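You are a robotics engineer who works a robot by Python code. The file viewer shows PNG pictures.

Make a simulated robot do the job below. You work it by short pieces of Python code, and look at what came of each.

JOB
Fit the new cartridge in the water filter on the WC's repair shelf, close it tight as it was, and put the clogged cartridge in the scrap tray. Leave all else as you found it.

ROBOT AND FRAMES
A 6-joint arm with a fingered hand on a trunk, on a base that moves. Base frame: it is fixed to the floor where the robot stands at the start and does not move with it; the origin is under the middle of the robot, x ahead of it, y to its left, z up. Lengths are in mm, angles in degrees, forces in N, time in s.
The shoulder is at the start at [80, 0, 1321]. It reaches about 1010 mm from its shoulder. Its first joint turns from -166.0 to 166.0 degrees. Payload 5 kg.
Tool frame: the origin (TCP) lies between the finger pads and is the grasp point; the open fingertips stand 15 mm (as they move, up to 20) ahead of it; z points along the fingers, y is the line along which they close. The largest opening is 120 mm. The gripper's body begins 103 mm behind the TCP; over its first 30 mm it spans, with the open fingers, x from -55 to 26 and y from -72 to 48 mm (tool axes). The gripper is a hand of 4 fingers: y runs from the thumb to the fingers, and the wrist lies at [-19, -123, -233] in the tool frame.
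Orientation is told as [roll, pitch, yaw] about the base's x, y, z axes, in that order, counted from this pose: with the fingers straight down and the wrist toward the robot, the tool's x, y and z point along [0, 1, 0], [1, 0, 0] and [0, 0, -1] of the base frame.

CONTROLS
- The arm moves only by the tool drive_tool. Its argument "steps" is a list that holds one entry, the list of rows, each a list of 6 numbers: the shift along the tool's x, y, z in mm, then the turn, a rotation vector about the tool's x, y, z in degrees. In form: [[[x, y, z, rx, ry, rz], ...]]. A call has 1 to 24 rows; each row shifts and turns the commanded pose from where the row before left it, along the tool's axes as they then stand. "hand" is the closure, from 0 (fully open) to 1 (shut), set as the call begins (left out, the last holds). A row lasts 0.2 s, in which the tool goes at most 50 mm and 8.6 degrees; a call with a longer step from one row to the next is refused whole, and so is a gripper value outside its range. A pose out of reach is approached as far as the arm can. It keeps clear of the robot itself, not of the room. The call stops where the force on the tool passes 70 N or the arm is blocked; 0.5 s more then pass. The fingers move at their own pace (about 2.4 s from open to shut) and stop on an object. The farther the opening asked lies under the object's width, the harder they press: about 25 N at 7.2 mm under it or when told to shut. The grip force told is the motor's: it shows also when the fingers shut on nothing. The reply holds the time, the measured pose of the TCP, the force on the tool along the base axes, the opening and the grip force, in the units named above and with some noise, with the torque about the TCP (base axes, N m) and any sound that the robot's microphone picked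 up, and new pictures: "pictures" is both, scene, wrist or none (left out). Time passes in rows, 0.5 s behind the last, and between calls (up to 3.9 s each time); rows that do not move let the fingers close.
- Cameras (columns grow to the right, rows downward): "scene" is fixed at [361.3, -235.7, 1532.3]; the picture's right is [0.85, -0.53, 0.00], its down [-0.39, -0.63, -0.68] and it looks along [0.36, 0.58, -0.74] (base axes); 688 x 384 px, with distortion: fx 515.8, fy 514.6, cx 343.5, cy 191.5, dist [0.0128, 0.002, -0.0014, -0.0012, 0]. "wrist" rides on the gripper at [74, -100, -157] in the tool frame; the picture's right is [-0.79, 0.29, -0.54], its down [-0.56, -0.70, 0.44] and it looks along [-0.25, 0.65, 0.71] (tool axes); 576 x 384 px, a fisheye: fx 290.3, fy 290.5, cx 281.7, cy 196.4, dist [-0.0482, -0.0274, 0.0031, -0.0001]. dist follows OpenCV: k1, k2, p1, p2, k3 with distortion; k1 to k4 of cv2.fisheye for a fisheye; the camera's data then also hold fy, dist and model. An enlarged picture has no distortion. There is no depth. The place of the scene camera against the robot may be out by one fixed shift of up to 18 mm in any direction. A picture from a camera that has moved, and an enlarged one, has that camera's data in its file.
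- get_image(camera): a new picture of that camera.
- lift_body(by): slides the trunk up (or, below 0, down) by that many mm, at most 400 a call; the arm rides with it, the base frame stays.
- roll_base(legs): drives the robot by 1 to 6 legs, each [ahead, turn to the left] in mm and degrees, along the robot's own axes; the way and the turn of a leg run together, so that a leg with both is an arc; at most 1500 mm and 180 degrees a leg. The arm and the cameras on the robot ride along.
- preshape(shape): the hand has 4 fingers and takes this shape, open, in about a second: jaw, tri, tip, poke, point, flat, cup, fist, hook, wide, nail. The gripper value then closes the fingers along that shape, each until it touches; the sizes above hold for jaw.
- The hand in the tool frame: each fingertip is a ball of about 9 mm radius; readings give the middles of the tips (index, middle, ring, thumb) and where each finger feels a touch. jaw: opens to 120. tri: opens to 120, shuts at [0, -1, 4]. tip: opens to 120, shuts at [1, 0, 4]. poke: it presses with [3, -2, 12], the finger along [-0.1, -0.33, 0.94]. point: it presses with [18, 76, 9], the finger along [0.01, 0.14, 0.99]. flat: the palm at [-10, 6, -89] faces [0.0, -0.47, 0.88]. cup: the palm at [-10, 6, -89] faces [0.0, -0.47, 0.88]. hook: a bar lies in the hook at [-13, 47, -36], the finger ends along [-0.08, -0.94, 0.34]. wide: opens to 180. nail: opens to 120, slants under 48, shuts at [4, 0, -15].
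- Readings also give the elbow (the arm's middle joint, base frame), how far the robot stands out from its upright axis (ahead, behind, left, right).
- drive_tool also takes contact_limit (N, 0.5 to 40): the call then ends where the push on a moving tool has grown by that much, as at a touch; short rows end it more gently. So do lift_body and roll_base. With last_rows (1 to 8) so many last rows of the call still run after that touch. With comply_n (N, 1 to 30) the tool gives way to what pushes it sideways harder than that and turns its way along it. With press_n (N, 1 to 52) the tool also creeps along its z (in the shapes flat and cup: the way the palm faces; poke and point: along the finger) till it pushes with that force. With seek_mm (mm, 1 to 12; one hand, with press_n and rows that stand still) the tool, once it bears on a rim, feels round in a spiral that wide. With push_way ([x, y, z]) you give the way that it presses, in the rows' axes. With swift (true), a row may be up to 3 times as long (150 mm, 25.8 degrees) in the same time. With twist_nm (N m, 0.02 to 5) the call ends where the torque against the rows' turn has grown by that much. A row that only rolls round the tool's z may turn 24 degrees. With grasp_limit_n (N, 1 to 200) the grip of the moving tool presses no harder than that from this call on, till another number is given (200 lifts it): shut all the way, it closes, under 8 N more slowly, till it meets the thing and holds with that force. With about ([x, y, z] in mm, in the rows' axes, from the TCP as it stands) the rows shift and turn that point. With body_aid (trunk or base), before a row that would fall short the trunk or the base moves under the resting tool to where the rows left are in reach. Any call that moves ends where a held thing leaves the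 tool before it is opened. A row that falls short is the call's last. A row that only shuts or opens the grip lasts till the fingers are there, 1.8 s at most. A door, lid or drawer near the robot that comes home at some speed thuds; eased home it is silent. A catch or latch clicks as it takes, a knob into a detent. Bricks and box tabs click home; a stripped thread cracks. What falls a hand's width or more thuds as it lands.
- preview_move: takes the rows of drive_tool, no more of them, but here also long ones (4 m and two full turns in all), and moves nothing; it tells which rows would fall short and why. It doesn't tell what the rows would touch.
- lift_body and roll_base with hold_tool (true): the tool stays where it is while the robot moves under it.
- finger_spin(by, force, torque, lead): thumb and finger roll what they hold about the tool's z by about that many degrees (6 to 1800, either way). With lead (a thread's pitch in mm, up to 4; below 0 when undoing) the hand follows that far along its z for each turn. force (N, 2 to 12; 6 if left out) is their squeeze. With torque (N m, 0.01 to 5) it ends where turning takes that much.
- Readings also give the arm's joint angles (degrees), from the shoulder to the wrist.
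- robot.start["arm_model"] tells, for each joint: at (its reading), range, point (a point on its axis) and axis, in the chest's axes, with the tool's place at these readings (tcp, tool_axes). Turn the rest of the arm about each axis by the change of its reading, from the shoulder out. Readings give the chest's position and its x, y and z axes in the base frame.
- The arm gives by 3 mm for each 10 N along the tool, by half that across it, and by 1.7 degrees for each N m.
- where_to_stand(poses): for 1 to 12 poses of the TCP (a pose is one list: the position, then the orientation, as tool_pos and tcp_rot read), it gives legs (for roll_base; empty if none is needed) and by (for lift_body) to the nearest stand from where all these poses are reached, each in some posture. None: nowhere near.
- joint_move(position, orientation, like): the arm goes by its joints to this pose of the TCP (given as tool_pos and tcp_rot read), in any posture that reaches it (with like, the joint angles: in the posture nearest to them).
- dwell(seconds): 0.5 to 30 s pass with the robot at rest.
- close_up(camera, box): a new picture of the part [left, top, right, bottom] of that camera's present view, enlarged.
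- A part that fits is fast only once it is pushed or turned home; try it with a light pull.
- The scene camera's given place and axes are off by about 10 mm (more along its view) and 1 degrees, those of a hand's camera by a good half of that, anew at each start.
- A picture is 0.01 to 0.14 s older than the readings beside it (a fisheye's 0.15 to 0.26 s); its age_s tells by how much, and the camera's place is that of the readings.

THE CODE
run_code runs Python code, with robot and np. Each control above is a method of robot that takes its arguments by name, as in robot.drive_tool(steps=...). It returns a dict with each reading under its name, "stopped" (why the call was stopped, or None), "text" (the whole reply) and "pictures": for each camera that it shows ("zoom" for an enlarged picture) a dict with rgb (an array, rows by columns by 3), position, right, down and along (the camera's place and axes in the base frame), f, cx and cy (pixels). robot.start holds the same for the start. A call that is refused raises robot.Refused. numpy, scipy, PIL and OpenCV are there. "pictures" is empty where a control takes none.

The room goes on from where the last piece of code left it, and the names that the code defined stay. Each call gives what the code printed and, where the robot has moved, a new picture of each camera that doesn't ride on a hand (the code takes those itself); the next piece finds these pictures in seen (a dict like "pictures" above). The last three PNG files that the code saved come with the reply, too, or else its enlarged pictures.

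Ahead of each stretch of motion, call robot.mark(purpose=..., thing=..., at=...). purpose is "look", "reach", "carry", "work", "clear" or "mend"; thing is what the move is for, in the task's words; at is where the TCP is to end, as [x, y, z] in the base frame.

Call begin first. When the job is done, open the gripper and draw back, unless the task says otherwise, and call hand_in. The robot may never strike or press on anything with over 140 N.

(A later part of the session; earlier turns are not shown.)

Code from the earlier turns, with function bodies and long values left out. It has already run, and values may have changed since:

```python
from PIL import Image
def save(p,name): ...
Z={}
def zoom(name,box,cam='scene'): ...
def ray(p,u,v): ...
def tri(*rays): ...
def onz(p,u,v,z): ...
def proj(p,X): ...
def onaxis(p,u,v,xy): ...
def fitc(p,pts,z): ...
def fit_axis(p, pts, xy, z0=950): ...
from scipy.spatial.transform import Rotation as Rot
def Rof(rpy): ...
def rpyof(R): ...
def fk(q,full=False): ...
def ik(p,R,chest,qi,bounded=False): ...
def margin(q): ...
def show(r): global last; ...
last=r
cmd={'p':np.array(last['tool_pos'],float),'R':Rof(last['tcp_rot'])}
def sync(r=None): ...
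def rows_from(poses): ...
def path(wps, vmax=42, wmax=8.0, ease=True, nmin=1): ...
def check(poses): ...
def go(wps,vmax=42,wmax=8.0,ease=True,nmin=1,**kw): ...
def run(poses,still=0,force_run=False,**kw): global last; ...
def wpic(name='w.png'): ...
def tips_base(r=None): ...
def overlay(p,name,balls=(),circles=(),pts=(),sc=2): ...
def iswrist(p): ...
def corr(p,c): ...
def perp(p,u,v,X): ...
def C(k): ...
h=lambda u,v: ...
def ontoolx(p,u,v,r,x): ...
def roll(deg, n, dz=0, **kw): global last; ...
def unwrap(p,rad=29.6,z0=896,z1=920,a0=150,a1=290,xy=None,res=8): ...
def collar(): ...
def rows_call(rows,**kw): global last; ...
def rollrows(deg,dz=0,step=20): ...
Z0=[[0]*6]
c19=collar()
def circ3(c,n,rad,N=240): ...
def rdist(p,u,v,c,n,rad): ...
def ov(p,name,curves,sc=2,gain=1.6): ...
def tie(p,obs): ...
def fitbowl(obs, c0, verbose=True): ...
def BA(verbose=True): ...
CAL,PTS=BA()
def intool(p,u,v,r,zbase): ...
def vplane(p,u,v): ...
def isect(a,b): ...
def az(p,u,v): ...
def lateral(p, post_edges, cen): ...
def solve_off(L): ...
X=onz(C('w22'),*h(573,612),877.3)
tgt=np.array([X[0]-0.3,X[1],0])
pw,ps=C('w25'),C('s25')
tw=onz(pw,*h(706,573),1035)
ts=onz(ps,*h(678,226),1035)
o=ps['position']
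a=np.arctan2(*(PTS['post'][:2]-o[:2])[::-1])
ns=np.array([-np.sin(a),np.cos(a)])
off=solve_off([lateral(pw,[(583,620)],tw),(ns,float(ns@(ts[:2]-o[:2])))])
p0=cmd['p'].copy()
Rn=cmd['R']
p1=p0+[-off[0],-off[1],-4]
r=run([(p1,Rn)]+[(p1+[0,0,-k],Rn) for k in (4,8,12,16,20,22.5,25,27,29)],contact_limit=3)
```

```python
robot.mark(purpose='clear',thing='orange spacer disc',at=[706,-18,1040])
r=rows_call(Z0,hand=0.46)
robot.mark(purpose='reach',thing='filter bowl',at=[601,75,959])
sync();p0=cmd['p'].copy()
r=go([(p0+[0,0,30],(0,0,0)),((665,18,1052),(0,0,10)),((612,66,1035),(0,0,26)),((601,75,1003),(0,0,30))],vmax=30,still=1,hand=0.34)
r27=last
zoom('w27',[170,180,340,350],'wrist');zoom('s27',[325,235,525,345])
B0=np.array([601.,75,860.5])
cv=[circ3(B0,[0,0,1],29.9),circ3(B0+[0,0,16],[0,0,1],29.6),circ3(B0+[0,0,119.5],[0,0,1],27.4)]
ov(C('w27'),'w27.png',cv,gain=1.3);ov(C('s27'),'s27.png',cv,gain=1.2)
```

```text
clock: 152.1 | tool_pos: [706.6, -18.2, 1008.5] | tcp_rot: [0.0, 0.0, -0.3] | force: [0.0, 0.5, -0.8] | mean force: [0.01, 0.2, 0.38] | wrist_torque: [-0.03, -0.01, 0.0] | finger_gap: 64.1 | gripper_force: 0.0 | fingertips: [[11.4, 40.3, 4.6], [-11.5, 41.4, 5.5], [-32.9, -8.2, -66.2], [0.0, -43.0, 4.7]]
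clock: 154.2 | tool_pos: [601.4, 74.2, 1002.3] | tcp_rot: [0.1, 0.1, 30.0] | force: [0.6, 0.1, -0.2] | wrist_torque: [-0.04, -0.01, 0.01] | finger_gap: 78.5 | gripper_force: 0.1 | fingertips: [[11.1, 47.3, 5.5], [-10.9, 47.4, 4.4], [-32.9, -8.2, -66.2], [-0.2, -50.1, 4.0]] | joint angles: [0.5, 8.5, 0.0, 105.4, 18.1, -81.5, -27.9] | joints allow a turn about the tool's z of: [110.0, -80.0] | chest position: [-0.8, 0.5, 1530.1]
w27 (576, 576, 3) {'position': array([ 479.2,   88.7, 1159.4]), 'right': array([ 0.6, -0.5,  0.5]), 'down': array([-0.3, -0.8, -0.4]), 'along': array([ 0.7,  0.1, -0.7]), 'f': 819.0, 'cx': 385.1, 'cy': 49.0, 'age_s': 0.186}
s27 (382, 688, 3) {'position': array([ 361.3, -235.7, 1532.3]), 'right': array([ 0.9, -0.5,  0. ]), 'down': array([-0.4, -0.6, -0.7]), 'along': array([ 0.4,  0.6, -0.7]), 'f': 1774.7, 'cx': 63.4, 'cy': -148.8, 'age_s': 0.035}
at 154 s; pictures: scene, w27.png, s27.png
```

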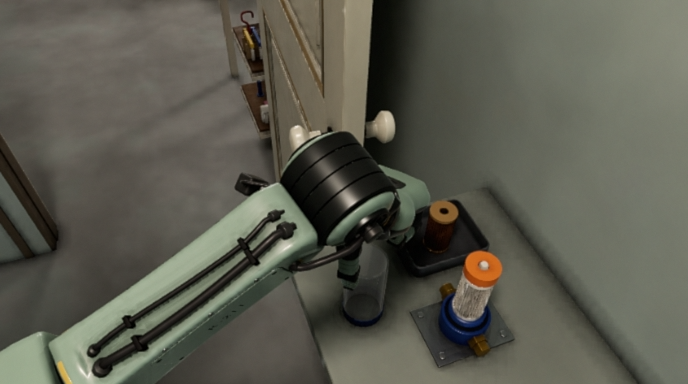

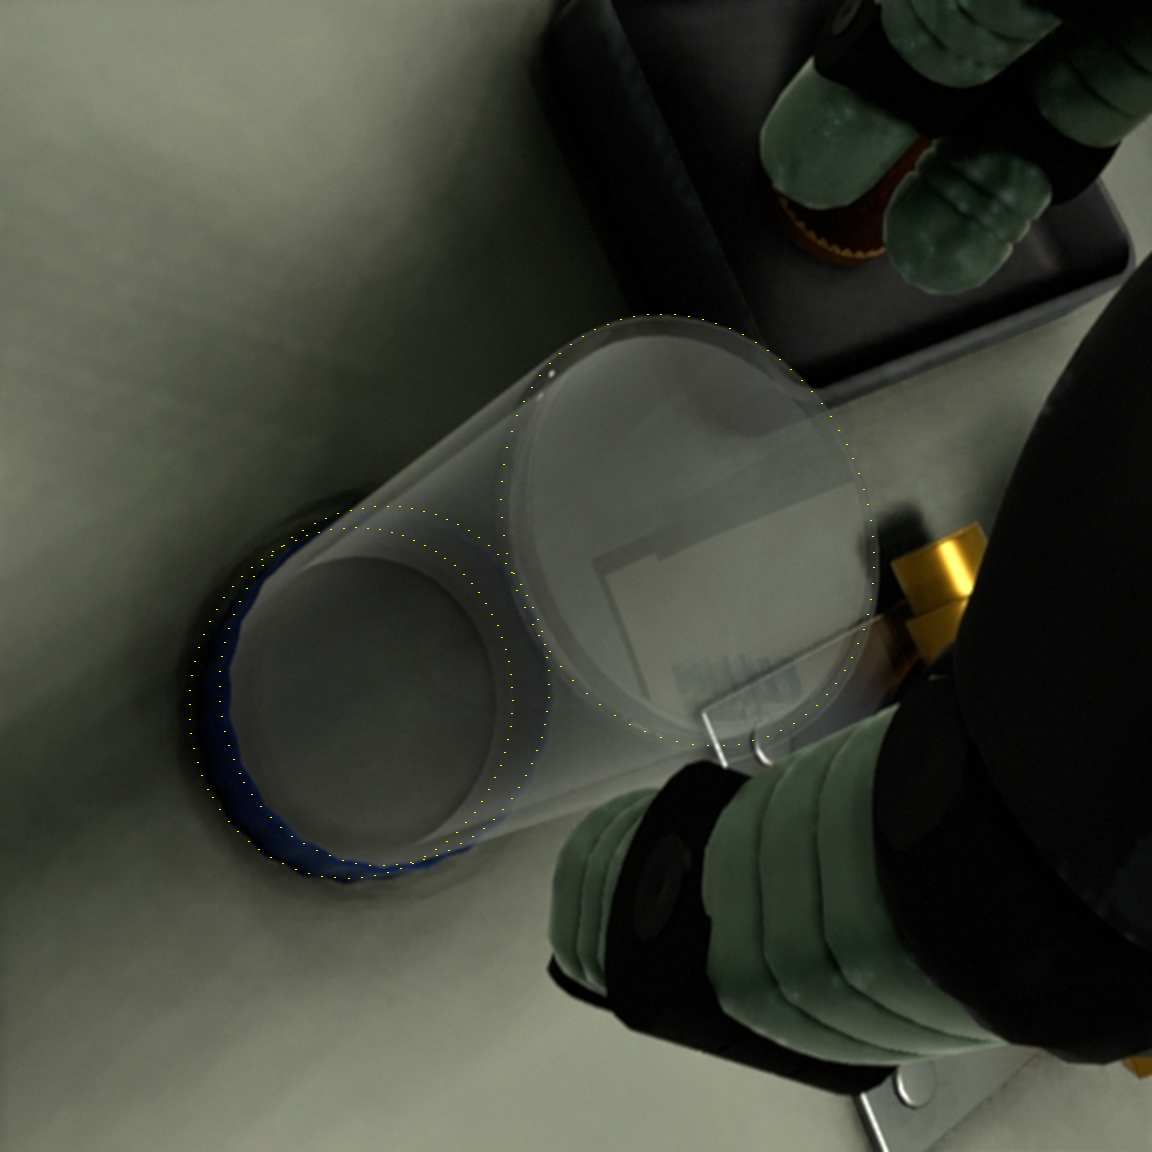

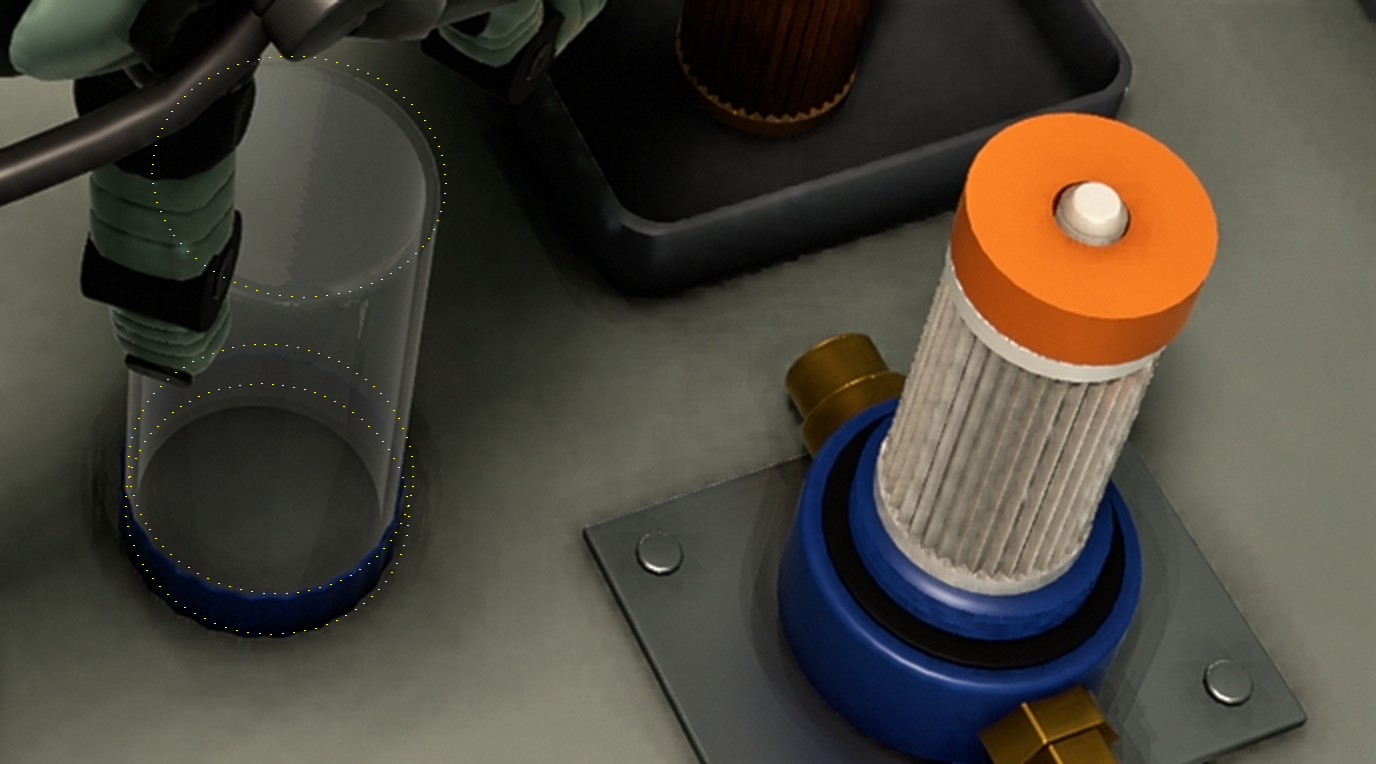

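```python
sync()
r=go([((601,74.4,959.5),(0,0,30))],vmax=16)
r=rows_call(Z0*2,hand=1.0,grasp_limit_n=200)
assert 42<r['finger_gap']<52
r28=last
robot.mark(purpose='carry',thing='filter bowl',at=[705,-19,1008])
sync();p0=cmd['p'].copy()
r=go([(p0+[0,0,60],(0,0,29)),((622,56,1112),(0,0,20)),((680,4,1132),(0,0,6)),((705,-19,1121),(0,0,0))],vmax=30,still=1)
r29=last
zoom('w29',[180,215,300,335],'wrist');zoom('s29',[445,215,535,315])
ov(C('w29'),'w29.png',[],gain=1.5);ov(C('s29'),'s29.png',[],gain=1.3)
```

```text
clock: 155.3 | tool_pos: [601.6, 75.7, 961.3] | tcp_rot: [0.1, 0.1, 30.0] | force: [-1.0, -0.1, 0.1] | wrist_torque: [-0.02, -0.03, -0.01] | finger_gap: 78.5 | gripper_force: 0.1 | fingertips: [[11.1, 47.3, 5.5], [-10.9, 47.4, 4.4], [-32.9, -8.2, -66.2], [-0.2, -50.1, 4.0]] | joint angles: [0.3, 7.1, 0.0, 100.0, 18.4, -75.1, -29.8] | joints allow a turn about the tool's z of: [130.0, -100.0] | chest position: [-0.9, 0.6, 1530.1]
clock: 157.4 | tool_pos: [601.3, 75.4, 961.4] | tcp_rot: [0.1, 0.1, 30.0] | force: [0.1, 0.3, -0.9] | mean force: [0.04, -0.16, -0.09] | wrist_torque: [-0.01, 0.01, -0.02] | finger_gap: 45.3 | gripper_force: 24.8 | fingertips: [[12.4, 31.3, 5.2], [-11.1, 32.2, 5.7], [-32.5, -7.1, -72.7], [0.1, -36.3, 3.9]] | touch: [[9.5, 25.9, 5.3], [-7.8, 26.4, 4.4], -, [0.2, -28.9, 3.8]]
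clock: 160.3 | tool_pos: [703.8, -17.9, 1120.0] | tcp_rot: [0.2, -0.3, -0.2] | force: [0.4, 0.0, -1.6] | wrist_torque: [0.05, -0.01, 0.0] | finger_gap: 45.2 | gripper_force: 25.0 | fingertips: [[12.4, 31.3, 5.2], [-11.4, 31.1, 5.5], [-33.4, -5.0, -77.4], [2.1, -35.9, 3.9]] | touch: [[9.3, 26.2, 5.3], [-9.7, 25.4, 5.2], -, [-0.4, -29.3, 4.2]] | joint angles: [4.4, 25.1, 0.0, 102.1, 2.7, -90.0, -3.3] | joints allow a turn about the tool's z of: [80.0, -100.0] | chest position: [-0.8, 0.6, 1530.1]
w29 (576, 576, 3) {'position': array([ 604.6,   54. , 1277.6]), 'right': array([ 0.3, -0.8,  0.5]), 'down': array([-0.7, -0.6, -0.4]), 'along': array([ 0.7, -0.3, -0.7]), 'f': 1169.9, 'cx': 486.7, 'cy': -75.5, 'age_s': 0.189}
s29 (382, 688, 3) {'position': array([ 361.3, -235.7, 1532.3]), 'right': array([ 0.9, -0.5,  0. ]), 'down': array([-0.4, -0.6, -0.7]), 'along': array([ 0.4,  0.6, -0.7]), 'f': 1967.1, 'cx': -214.7, 'cy': -90.1, 'age_s': 0.037}
at 160 s; pictures: scene, w29.png, s29.png
```

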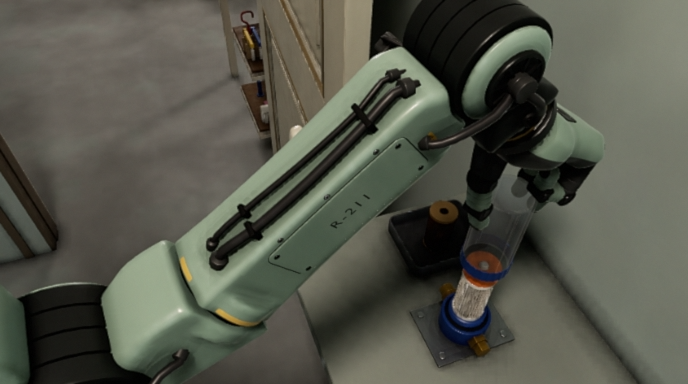

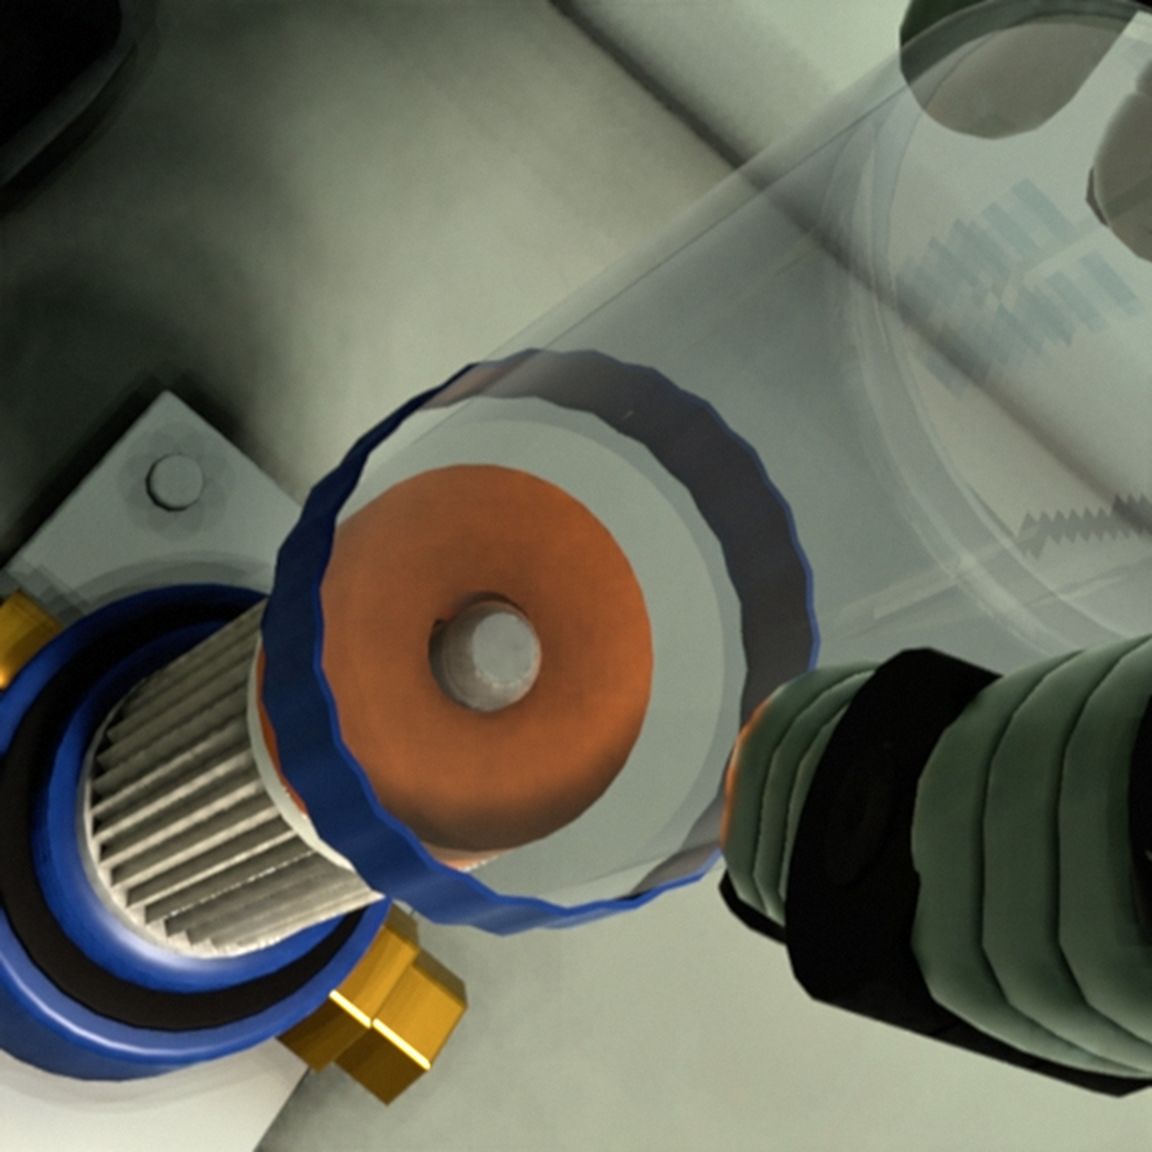

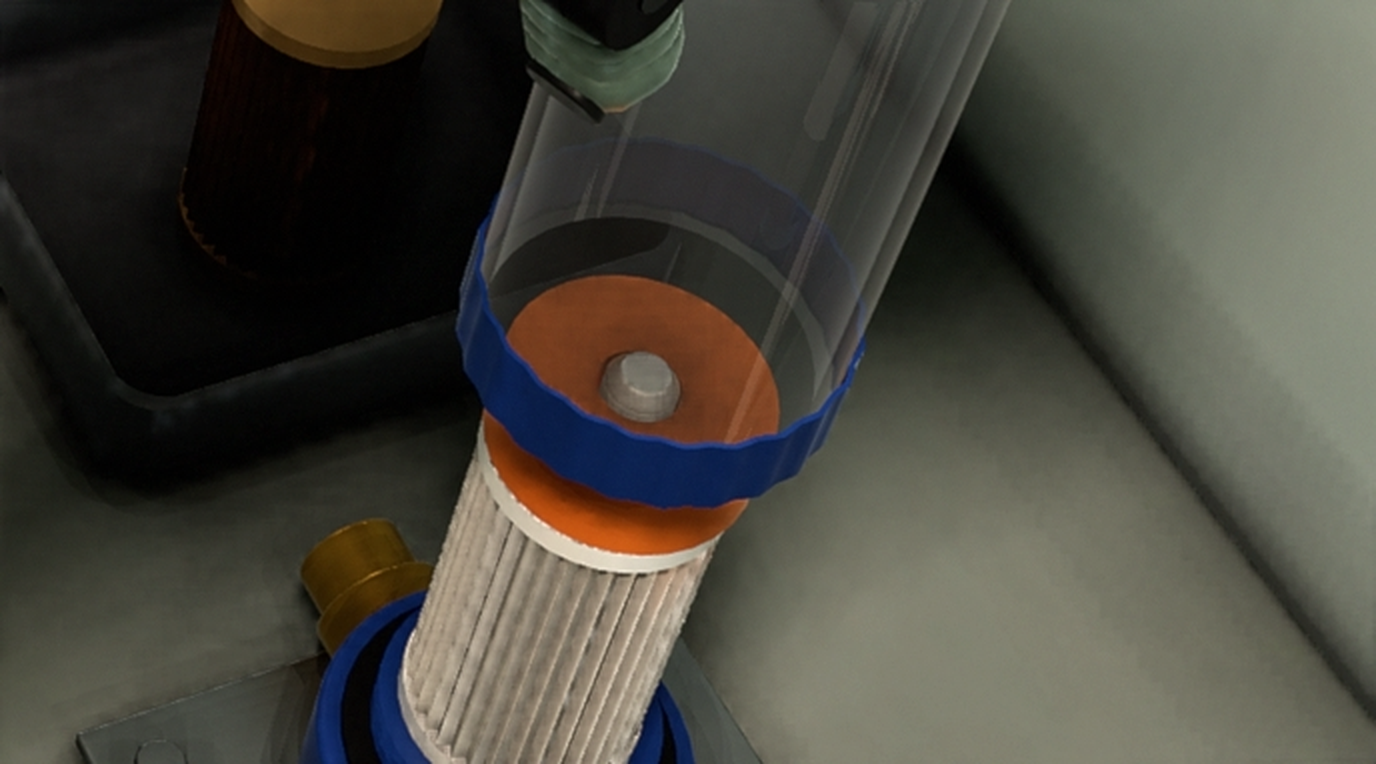

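```python
pw=tie(Z['w29'],[('post',*h(505,650)),('sD',*h(176,481)),('D',*h(166,391))]);ps=C('s29')
print('scene post check',proj(ps,PTS['post'])*2+.5)
zoom('w29b',[250,195,350,295],'wrist');zoom('s29b',[470,150,570,260])
obs=[(pw,[(262,625),(277,555),(268,715),(295,790),(335,855),(385,895),(440,922),(503,936),(745,680),(738,595),(715,530),(688,488),(635,440),(590,412),(530,396)],0,29.6),
(pw,[(322,585),(320,670),(343,740),(385,810),(442,865),(505,897),(570,910),(635,897),(820,640),(812,575),(793,515),(757,455),(712,403),(655,368),(595,351)],16,29.6),
(ps,[(457,328),(464,370),(483,405),(515,440),(560,475),(610,497),(665,508),(715,506),(760,495),(795,475),(820,448)],0,29.8),
(ps,[(482,270),(490,305),(510,345),(545,385),(590,415),(640,437),(695,447),(745,444),(790,430),(825,405),(850,372)],16,29.3)]
bc,bn=fitbowl(obs,[705,-19,1019])
print('offset',bc[:2]-PTS['post'][:2])
pwb=C('w29b');pwb['position']=pw['position']
cv=[circ3(bc,bn,29.9),circ3(bc+16*bn,bn,29.6),circ3(bc+119.5*bn,bn,27.4)]
ov(pwb,'w29b.png',cv,gain=1.3);ov(C('s29b'),'s29b.png',cv,gain=1.3)
```

```text
tie [ 0.2  1.2 -1. ] 0.41
scene post check [[644.6 373.4]]
w29b (576, 576, 3) {'position': array([ 604.6,   54. , 1277.6]), 'right': array([ 0.3, -0.8,  0.5]), 'down': array([-0.7, -0.6, -0.4]), 'along': array([ 0.7, -0.3, -0.7]), 'f': 1561.4, 'cx': 180.7, 'cy': 7.5, 'age_s': 0.189}
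s29b (382, 688, 3) {'position': array([ 361.3, -235.7, 1532.3]), 'right': array([ 0.9, -0.5,  0. ]), 'down': array([-0.4, -0.6, -0.7]), 'along': array([ 0.4,  0.6, -0.7]), 'f': 1788.5, 'cx': -267.8, 'cy': 143.8, 'age_s': 0.037}
rim centre [ 703.9  -18.5 1018.4] slope mm/100 [ 1.6 -1.7] max res 0.73
offset [-1.1  0.6]
at 160 s; pictures: w29b.png, s29b.png
```

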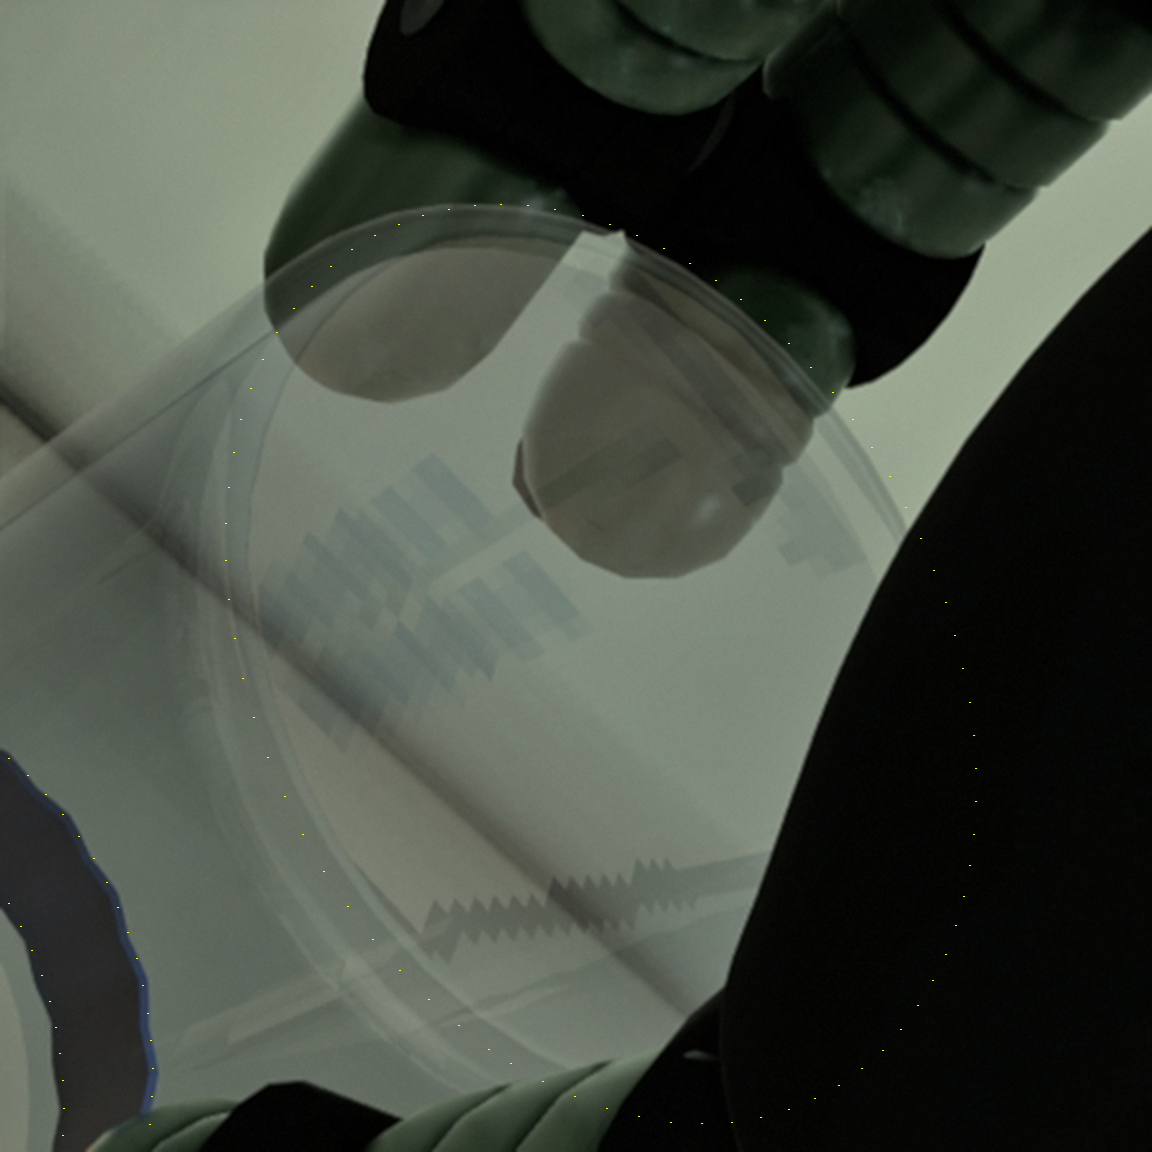

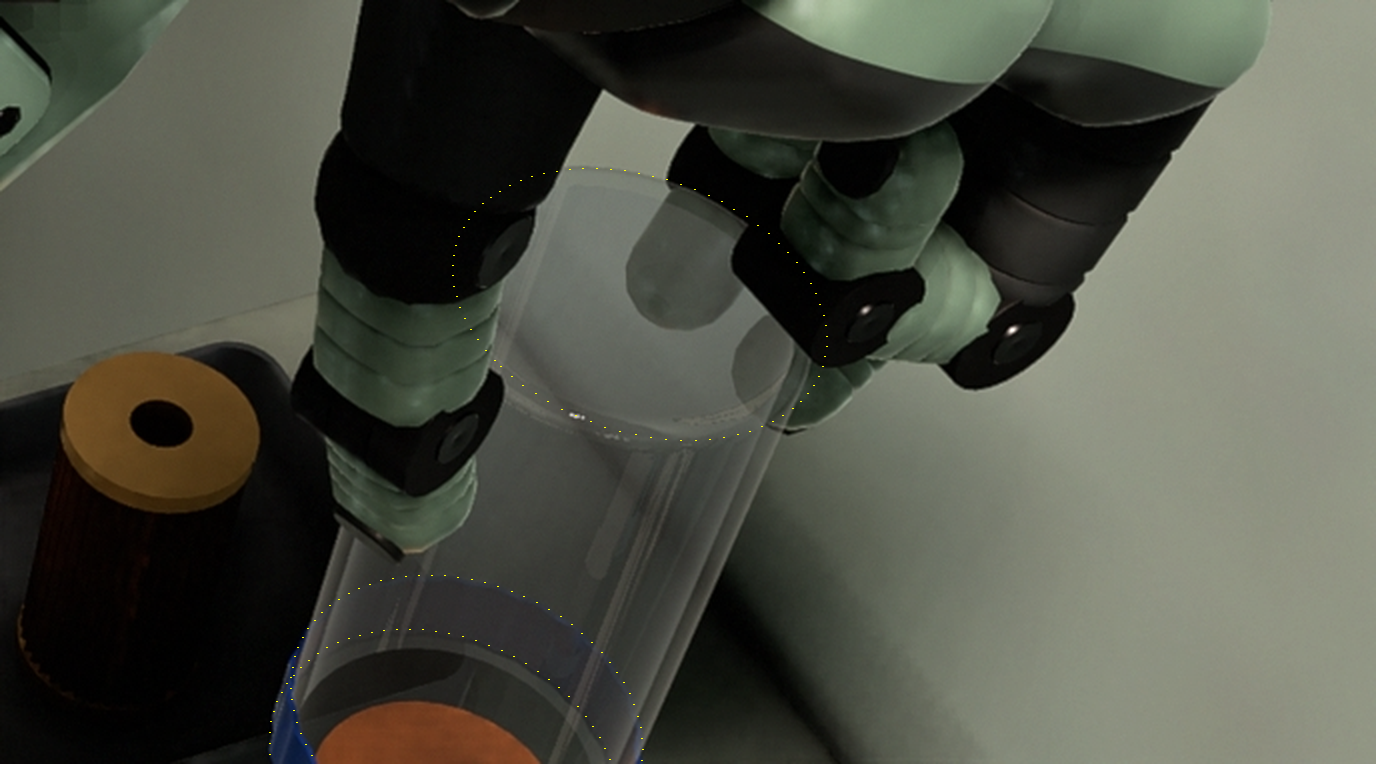

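```python
sync();p0=cmd['p'].copy();Rn=Rof([0,-0.3,-0.2])
p1=p0+[0.6,-0.3,-3]
r=run([(p1,Rn)]+[(p1+[0,0,-k*5.0],Rn) for k in range(1,21)],contact_limit=4)
r30=last
c30=collar();Z['c30']=c30
zoom('w30',[170,190,340,350],'wrist')
ov(C('w30'),'w30.png',[],gain=1.5);ov(C('c30'),'c30.png',[],gain=1.5)
```

```text
clock: 164.9 | tool_pos: [705.2, -21.0, 1017.0] | tcp_rot: [-0.3, 0.0, -0.1] | force: [0.3, -0.1, -1.5] | wrist_torque: [-0.03, 0.0, 0.0] | finger_gap: 45.2 | gripper_force: 25.5 | fingertips: [[10.9, 31.6, 4.9], [-12.2, 32.7, 5.5], [-33.4, -5.0, -77.4], [0.6, -36.0, 3.7]] | touch: [[9.3, 25.5, 5.1], [-9.4, 26.0, 4.3], -, [0.1, -29.6, 3.9]] | joint angles: [4.4, 19.7, 0.0, 92.0, 2.4, -74.8, -4.2] | joints allow a turn about the tool's z of: [130.0, -110.0] | chest position: [-0.7, 0.5, 1530.1]
w30 (576, 576, 3) {'position': array([ 606.3,   53.7, 1173.2]), 'right': array([ 0.3, -0.8,  0.5]), 'down': array([-0.7, -0.6, -0.4]), 'along': array([ 0.7, -0.3, -0.7]), 'f': 824.1, 'cx': 385.7, 'cy': 32.5, 'age_s': 0.191}
at 165 s; pictures: scene, w30.png, c30.png
```

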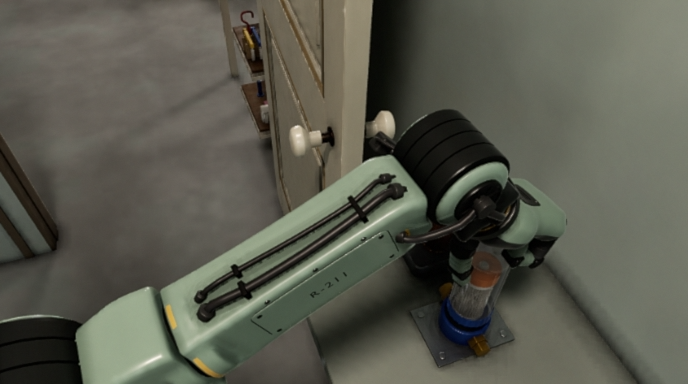

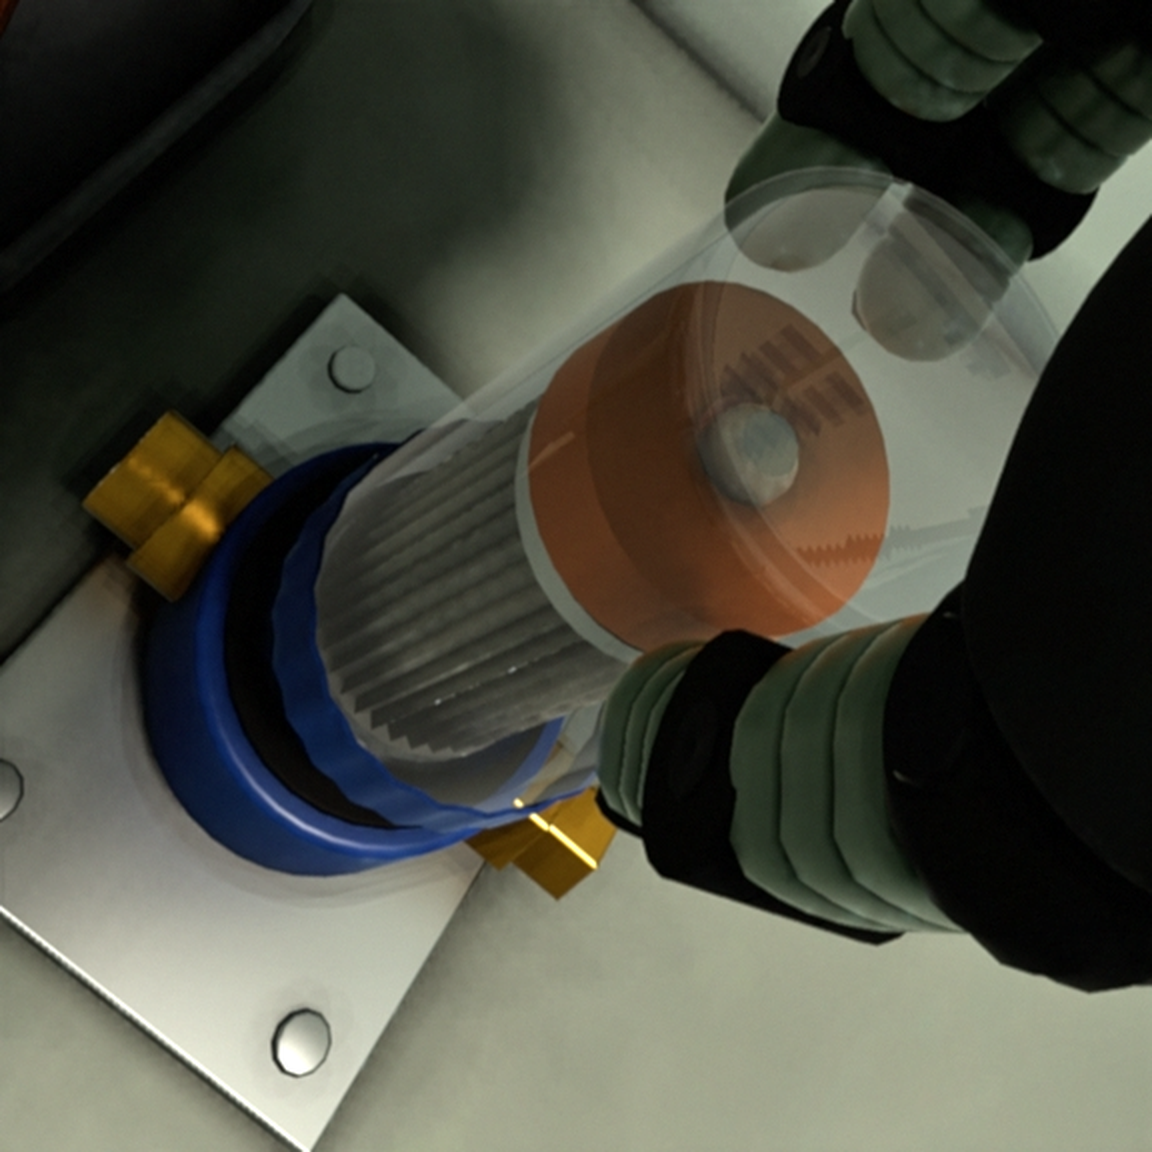

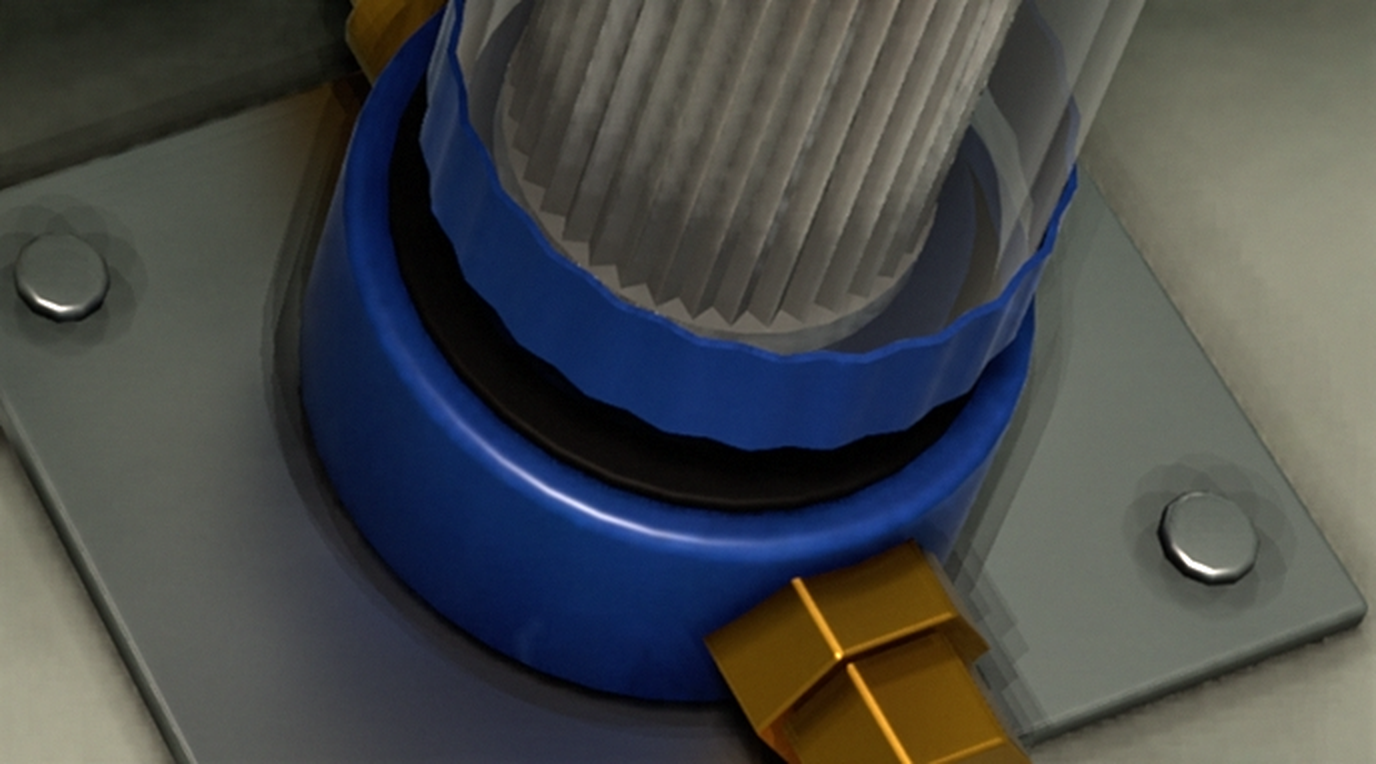

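```python
pw=tie(Z['w30'],[('post',*h(765,445)),('sD',*h(352,369)),('D',*h(342,294)),('sB',*h(302,1042))]);ps=C('c30')
obs=[(ps,[(420,140),(433,210),(465,280),(515,340),(585,395),(665,432),(750,450),(835,448),(905,428),(965,395),(1005,345)],0,29.9),
(ps,[(452,50),(470,125),(505,195),(560,255),(630,310),(700,342),(785,358),(865,360),(940,340),(1000,302),(1045,250)],16,29.4),
(pw,[(273,615),(275,665),(285,715),(312,763),(350,798),(395,823),(450,834),(285,560)],0,29.9),
(pw,[(316,580),(318,640),(340,705),(385,765),(440,803),(500,814),(330,525)],16,28.6),
(pw,[(725,207),(770,178),(830,166),(900,177),(965,215),(1020,270),(1058,335)],119.5,27.4)]
bc,bn=fitbowl(obs,[705,-20,915])
print('offset',bc[:2]-PTS['post'][:2],'top',(bc+100*bn)[:2]-PTS['post'][:2])
# the same fit for the threaded collar (picture c19), as the reference
c19p=C(c19);ov(c19p,'o1.png',[circ3([*PTS['post'][:2],908.5],[0,0,1],29.9),circ3([*PTS['post'][:2],924.5],[0,0,1],29.4)],gain=1.5)
```

```text
tie [-1.1  0.7  1.6] 0.45
rim centre [703.2 -22.1 915.3] slope mm/100 [3.  0.4] max res 0.73
offset [-1.9 -3. ] top [ 1.1 -2.5]
at 165 s; pictures: o1.png
```

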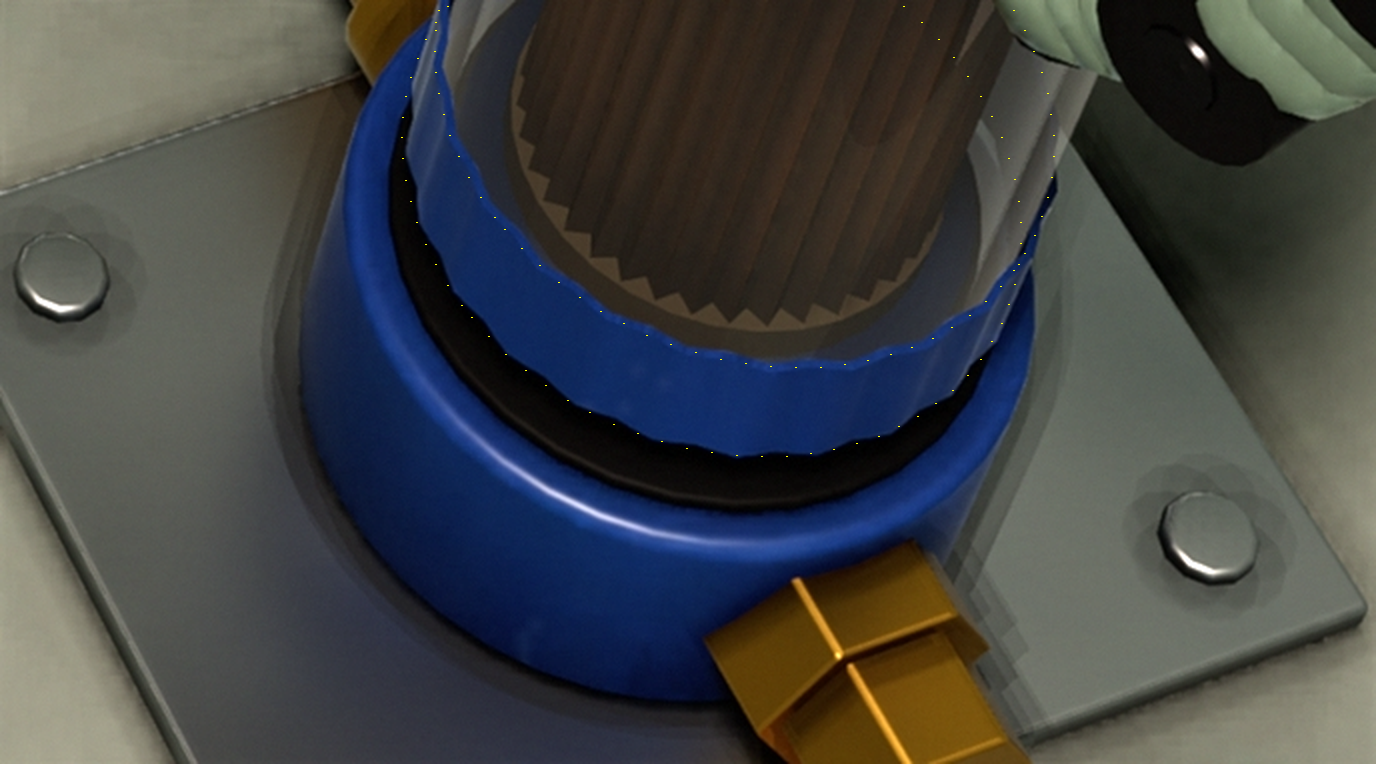

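```python
sync();p0=cmd['p'].copy();a0=rpyof(cmd['R'])+[0.1,-1.4,0];Rn=Rof(a0)
p1=p0+[1.9-2.45,2.8,-0.5]
r=run([(p1,Rn),(p1+[0,0,-0.5],Rn)]+[(p1+[0,0,-0.5-k*1.5],Rn) for k in range(1,8)],contact_limit=4)
r31=last
c31=collar();Z['c31']=c31
zoom('w31',[170,190,340,350],'wrist')
cvs=lambda z:[circ3([*PTS['post'][:2],z],[0,0,1],29.9),circ3([*PTS['post'][:2],z+16],[0,0,1],29.4)]
ov(C('w31'),'w31.png',[],gain=1.5);ov(C('c31'),'c31.png',cvs(908.7),gain=1.5)
```

```text
clock: 166.8 | tool_pos: [705.9, -18.9, 1011.1] | tcp_rot: [0.0, -1.2, -0.1] | force: [2.1, -1.7, -0.9] | wrist_torque: [0.01, 0.08, -0.05] | finger_gap: 44.6 | gripper_force: 24.6 | fingertips: [[12.2, 31.8, 4.3], [-12.6, 33.1, 4.7], [-33.4, -5.0, -77.4], [0.3, -34.6, 3.2]] | touch: [[10.2, 26.5, 5.0], [-8.7, 28.2, 5.3], -, [-0.7, -28.2, 3.4]] | joint angles: [4.2, 18.6, 0.0, 92.2, 2.6, -72.7, -3.9] | joints allow a turn about the tool's z of: [130.0, -110.0] | chest position: [0.4, -1.0, 1530.0] | stopped in row 7: the force on the tool changed by as much as was asked; the commanded pose now lies on the row's line, as far along as the tool got
w31 (576, 576, 3) {'position': array([ 602.3,   56.3, 1165.8]), 'right': array([ 0.3, -0.8,  0.5]), 'down': array([-0.7, -0.6, -0.5]), 'along': array([ 0.7, -0.3, -0.7]), 'f': 824.1, 'cx': 385.7, 'cy': 32.5, 'age_s': 0.192}
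at 167 s; pictures: scene, w31.png, c31.png
```

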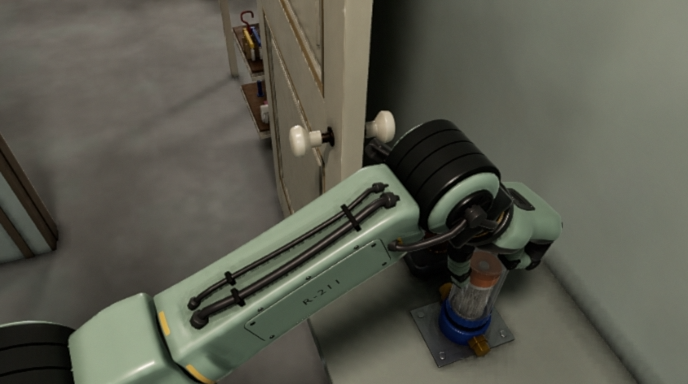

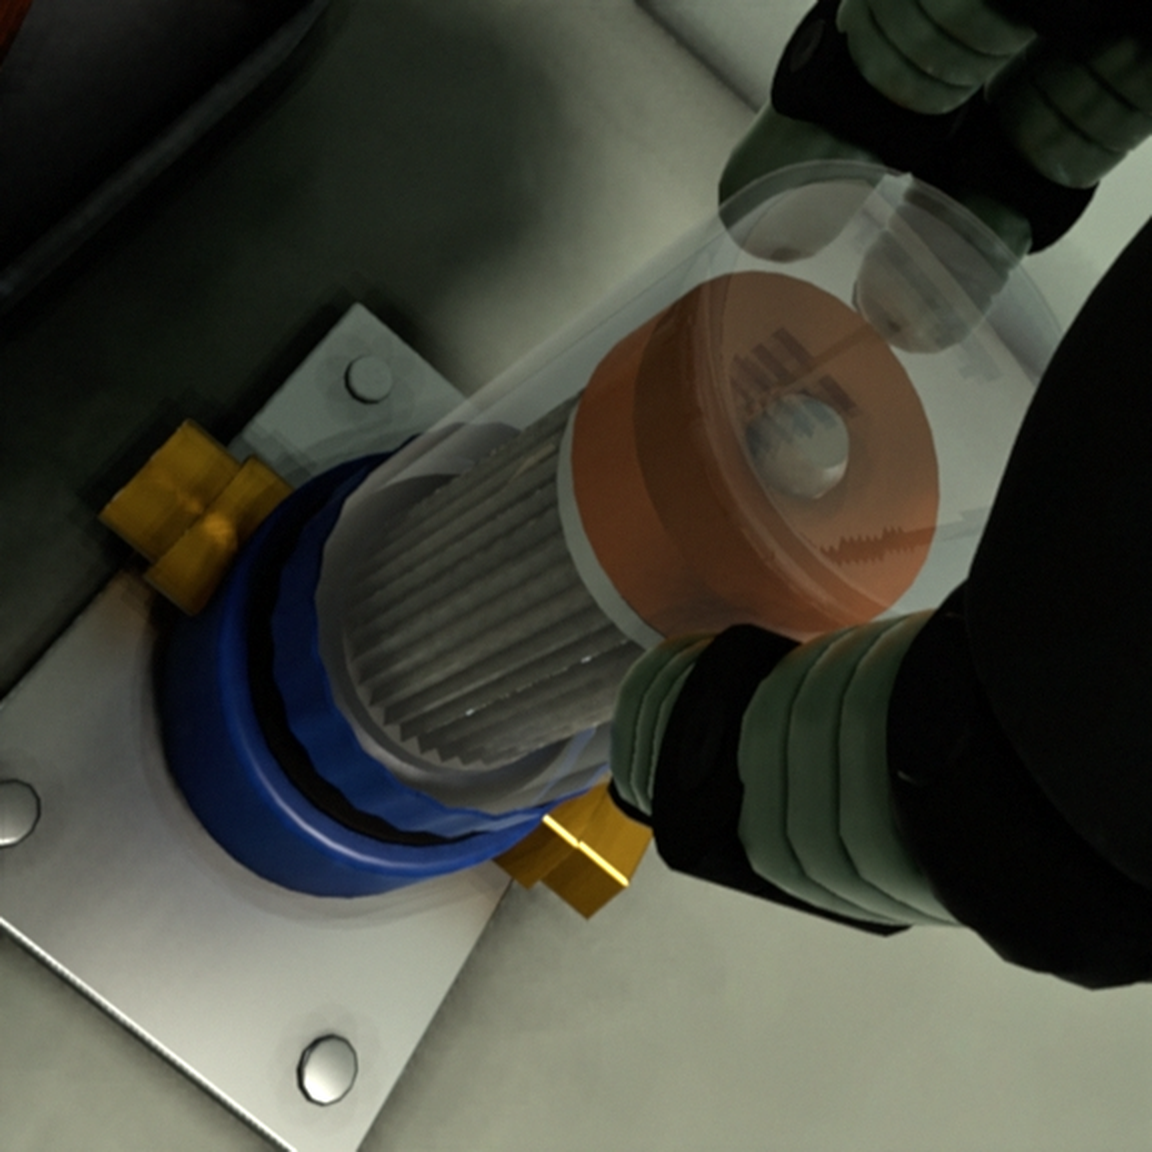

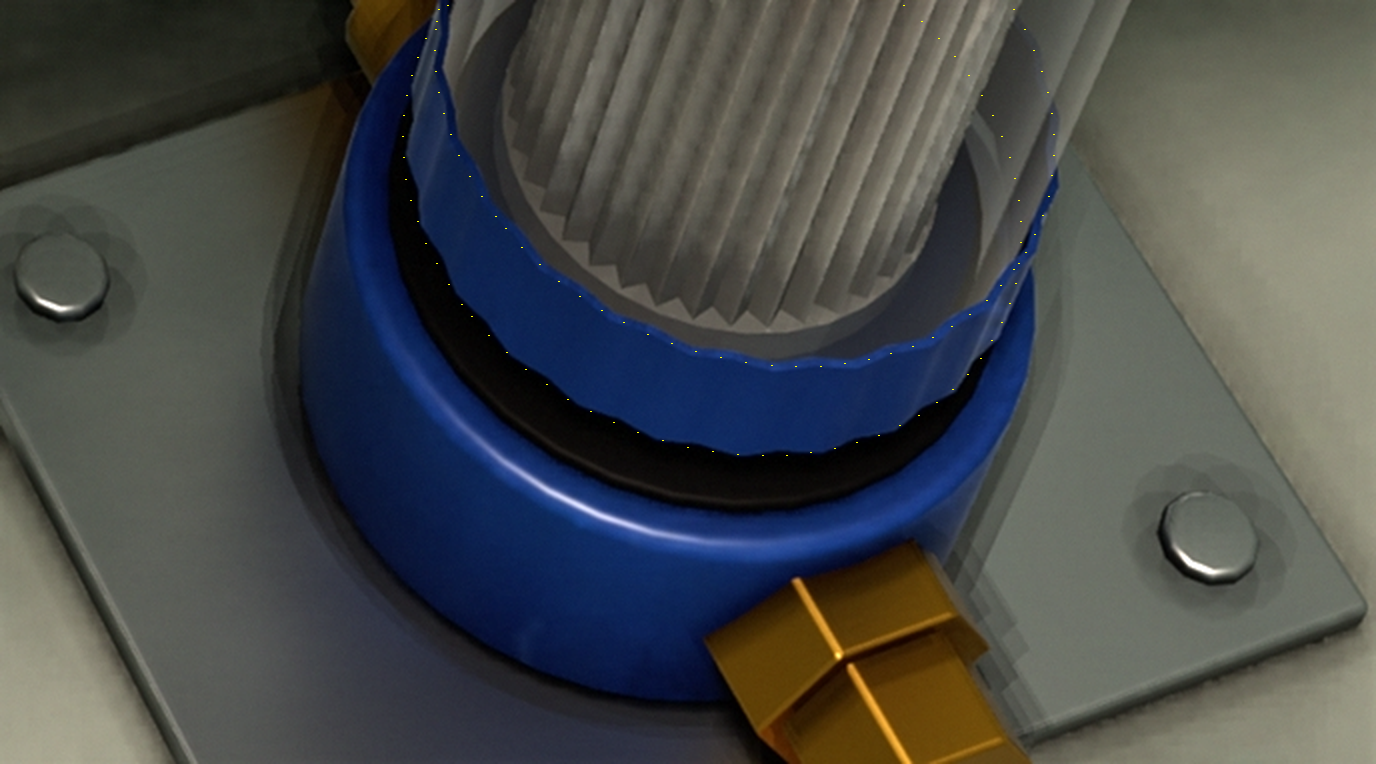

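```python
robot.mark(purpose='work',thing='filter bowl (screw on)',at=[705,-19,1000])
sync();p0=cmd['p'].copy();Rn=cmd['R']
w=np.r_[0,0.5,np.ones(10),0.5];u=np.cumsum(w)/w.sum()
poses=[(p0+[0,0,-1.8-0.75*k],Rot.from_euler('z',-87.5*k,degrees=True).as_matrix()@Rn) for k in u]
r=run(poses,twist_nm=0.3)
c32=collar()
Image.fromarray(np.vstack([unwrap(c,z1=930) for c in (c19,c31,c32)])).save('u.png')
```

```text
clock: 169.8 | tool_pos: [705.2, -17.6, 1008.9] | tcp_rot: [0.4, -1.3, -87.7] | force: [2.5, -1.3, 2.6] | wrist_torque: [0.1, -0.04, 0.04] | finger_gap: 44.8 | gripper_force: 25.1 | fingertips: [[12.2, 31.8, 4.3], [-11.4, 33.6, 4.1], [-33.4, -5.0, -77.4], [1.2, -35.2, 3.7]] | touch: [[10.4, 27.1, 5.1], [-8.7, 27.2, 5.0], -, [0.9, -27.7, 3.9]] | joint angles: [-10.3, 35.3, 0.0, 64.5, -38.9, -102.3, 90.4] | joints allow a turn about the tool's z of: [40.0, -190.0] | chest position: [-0.2, -1.9, 1530.9]
at 170 s; pictures: scene, u.png
```

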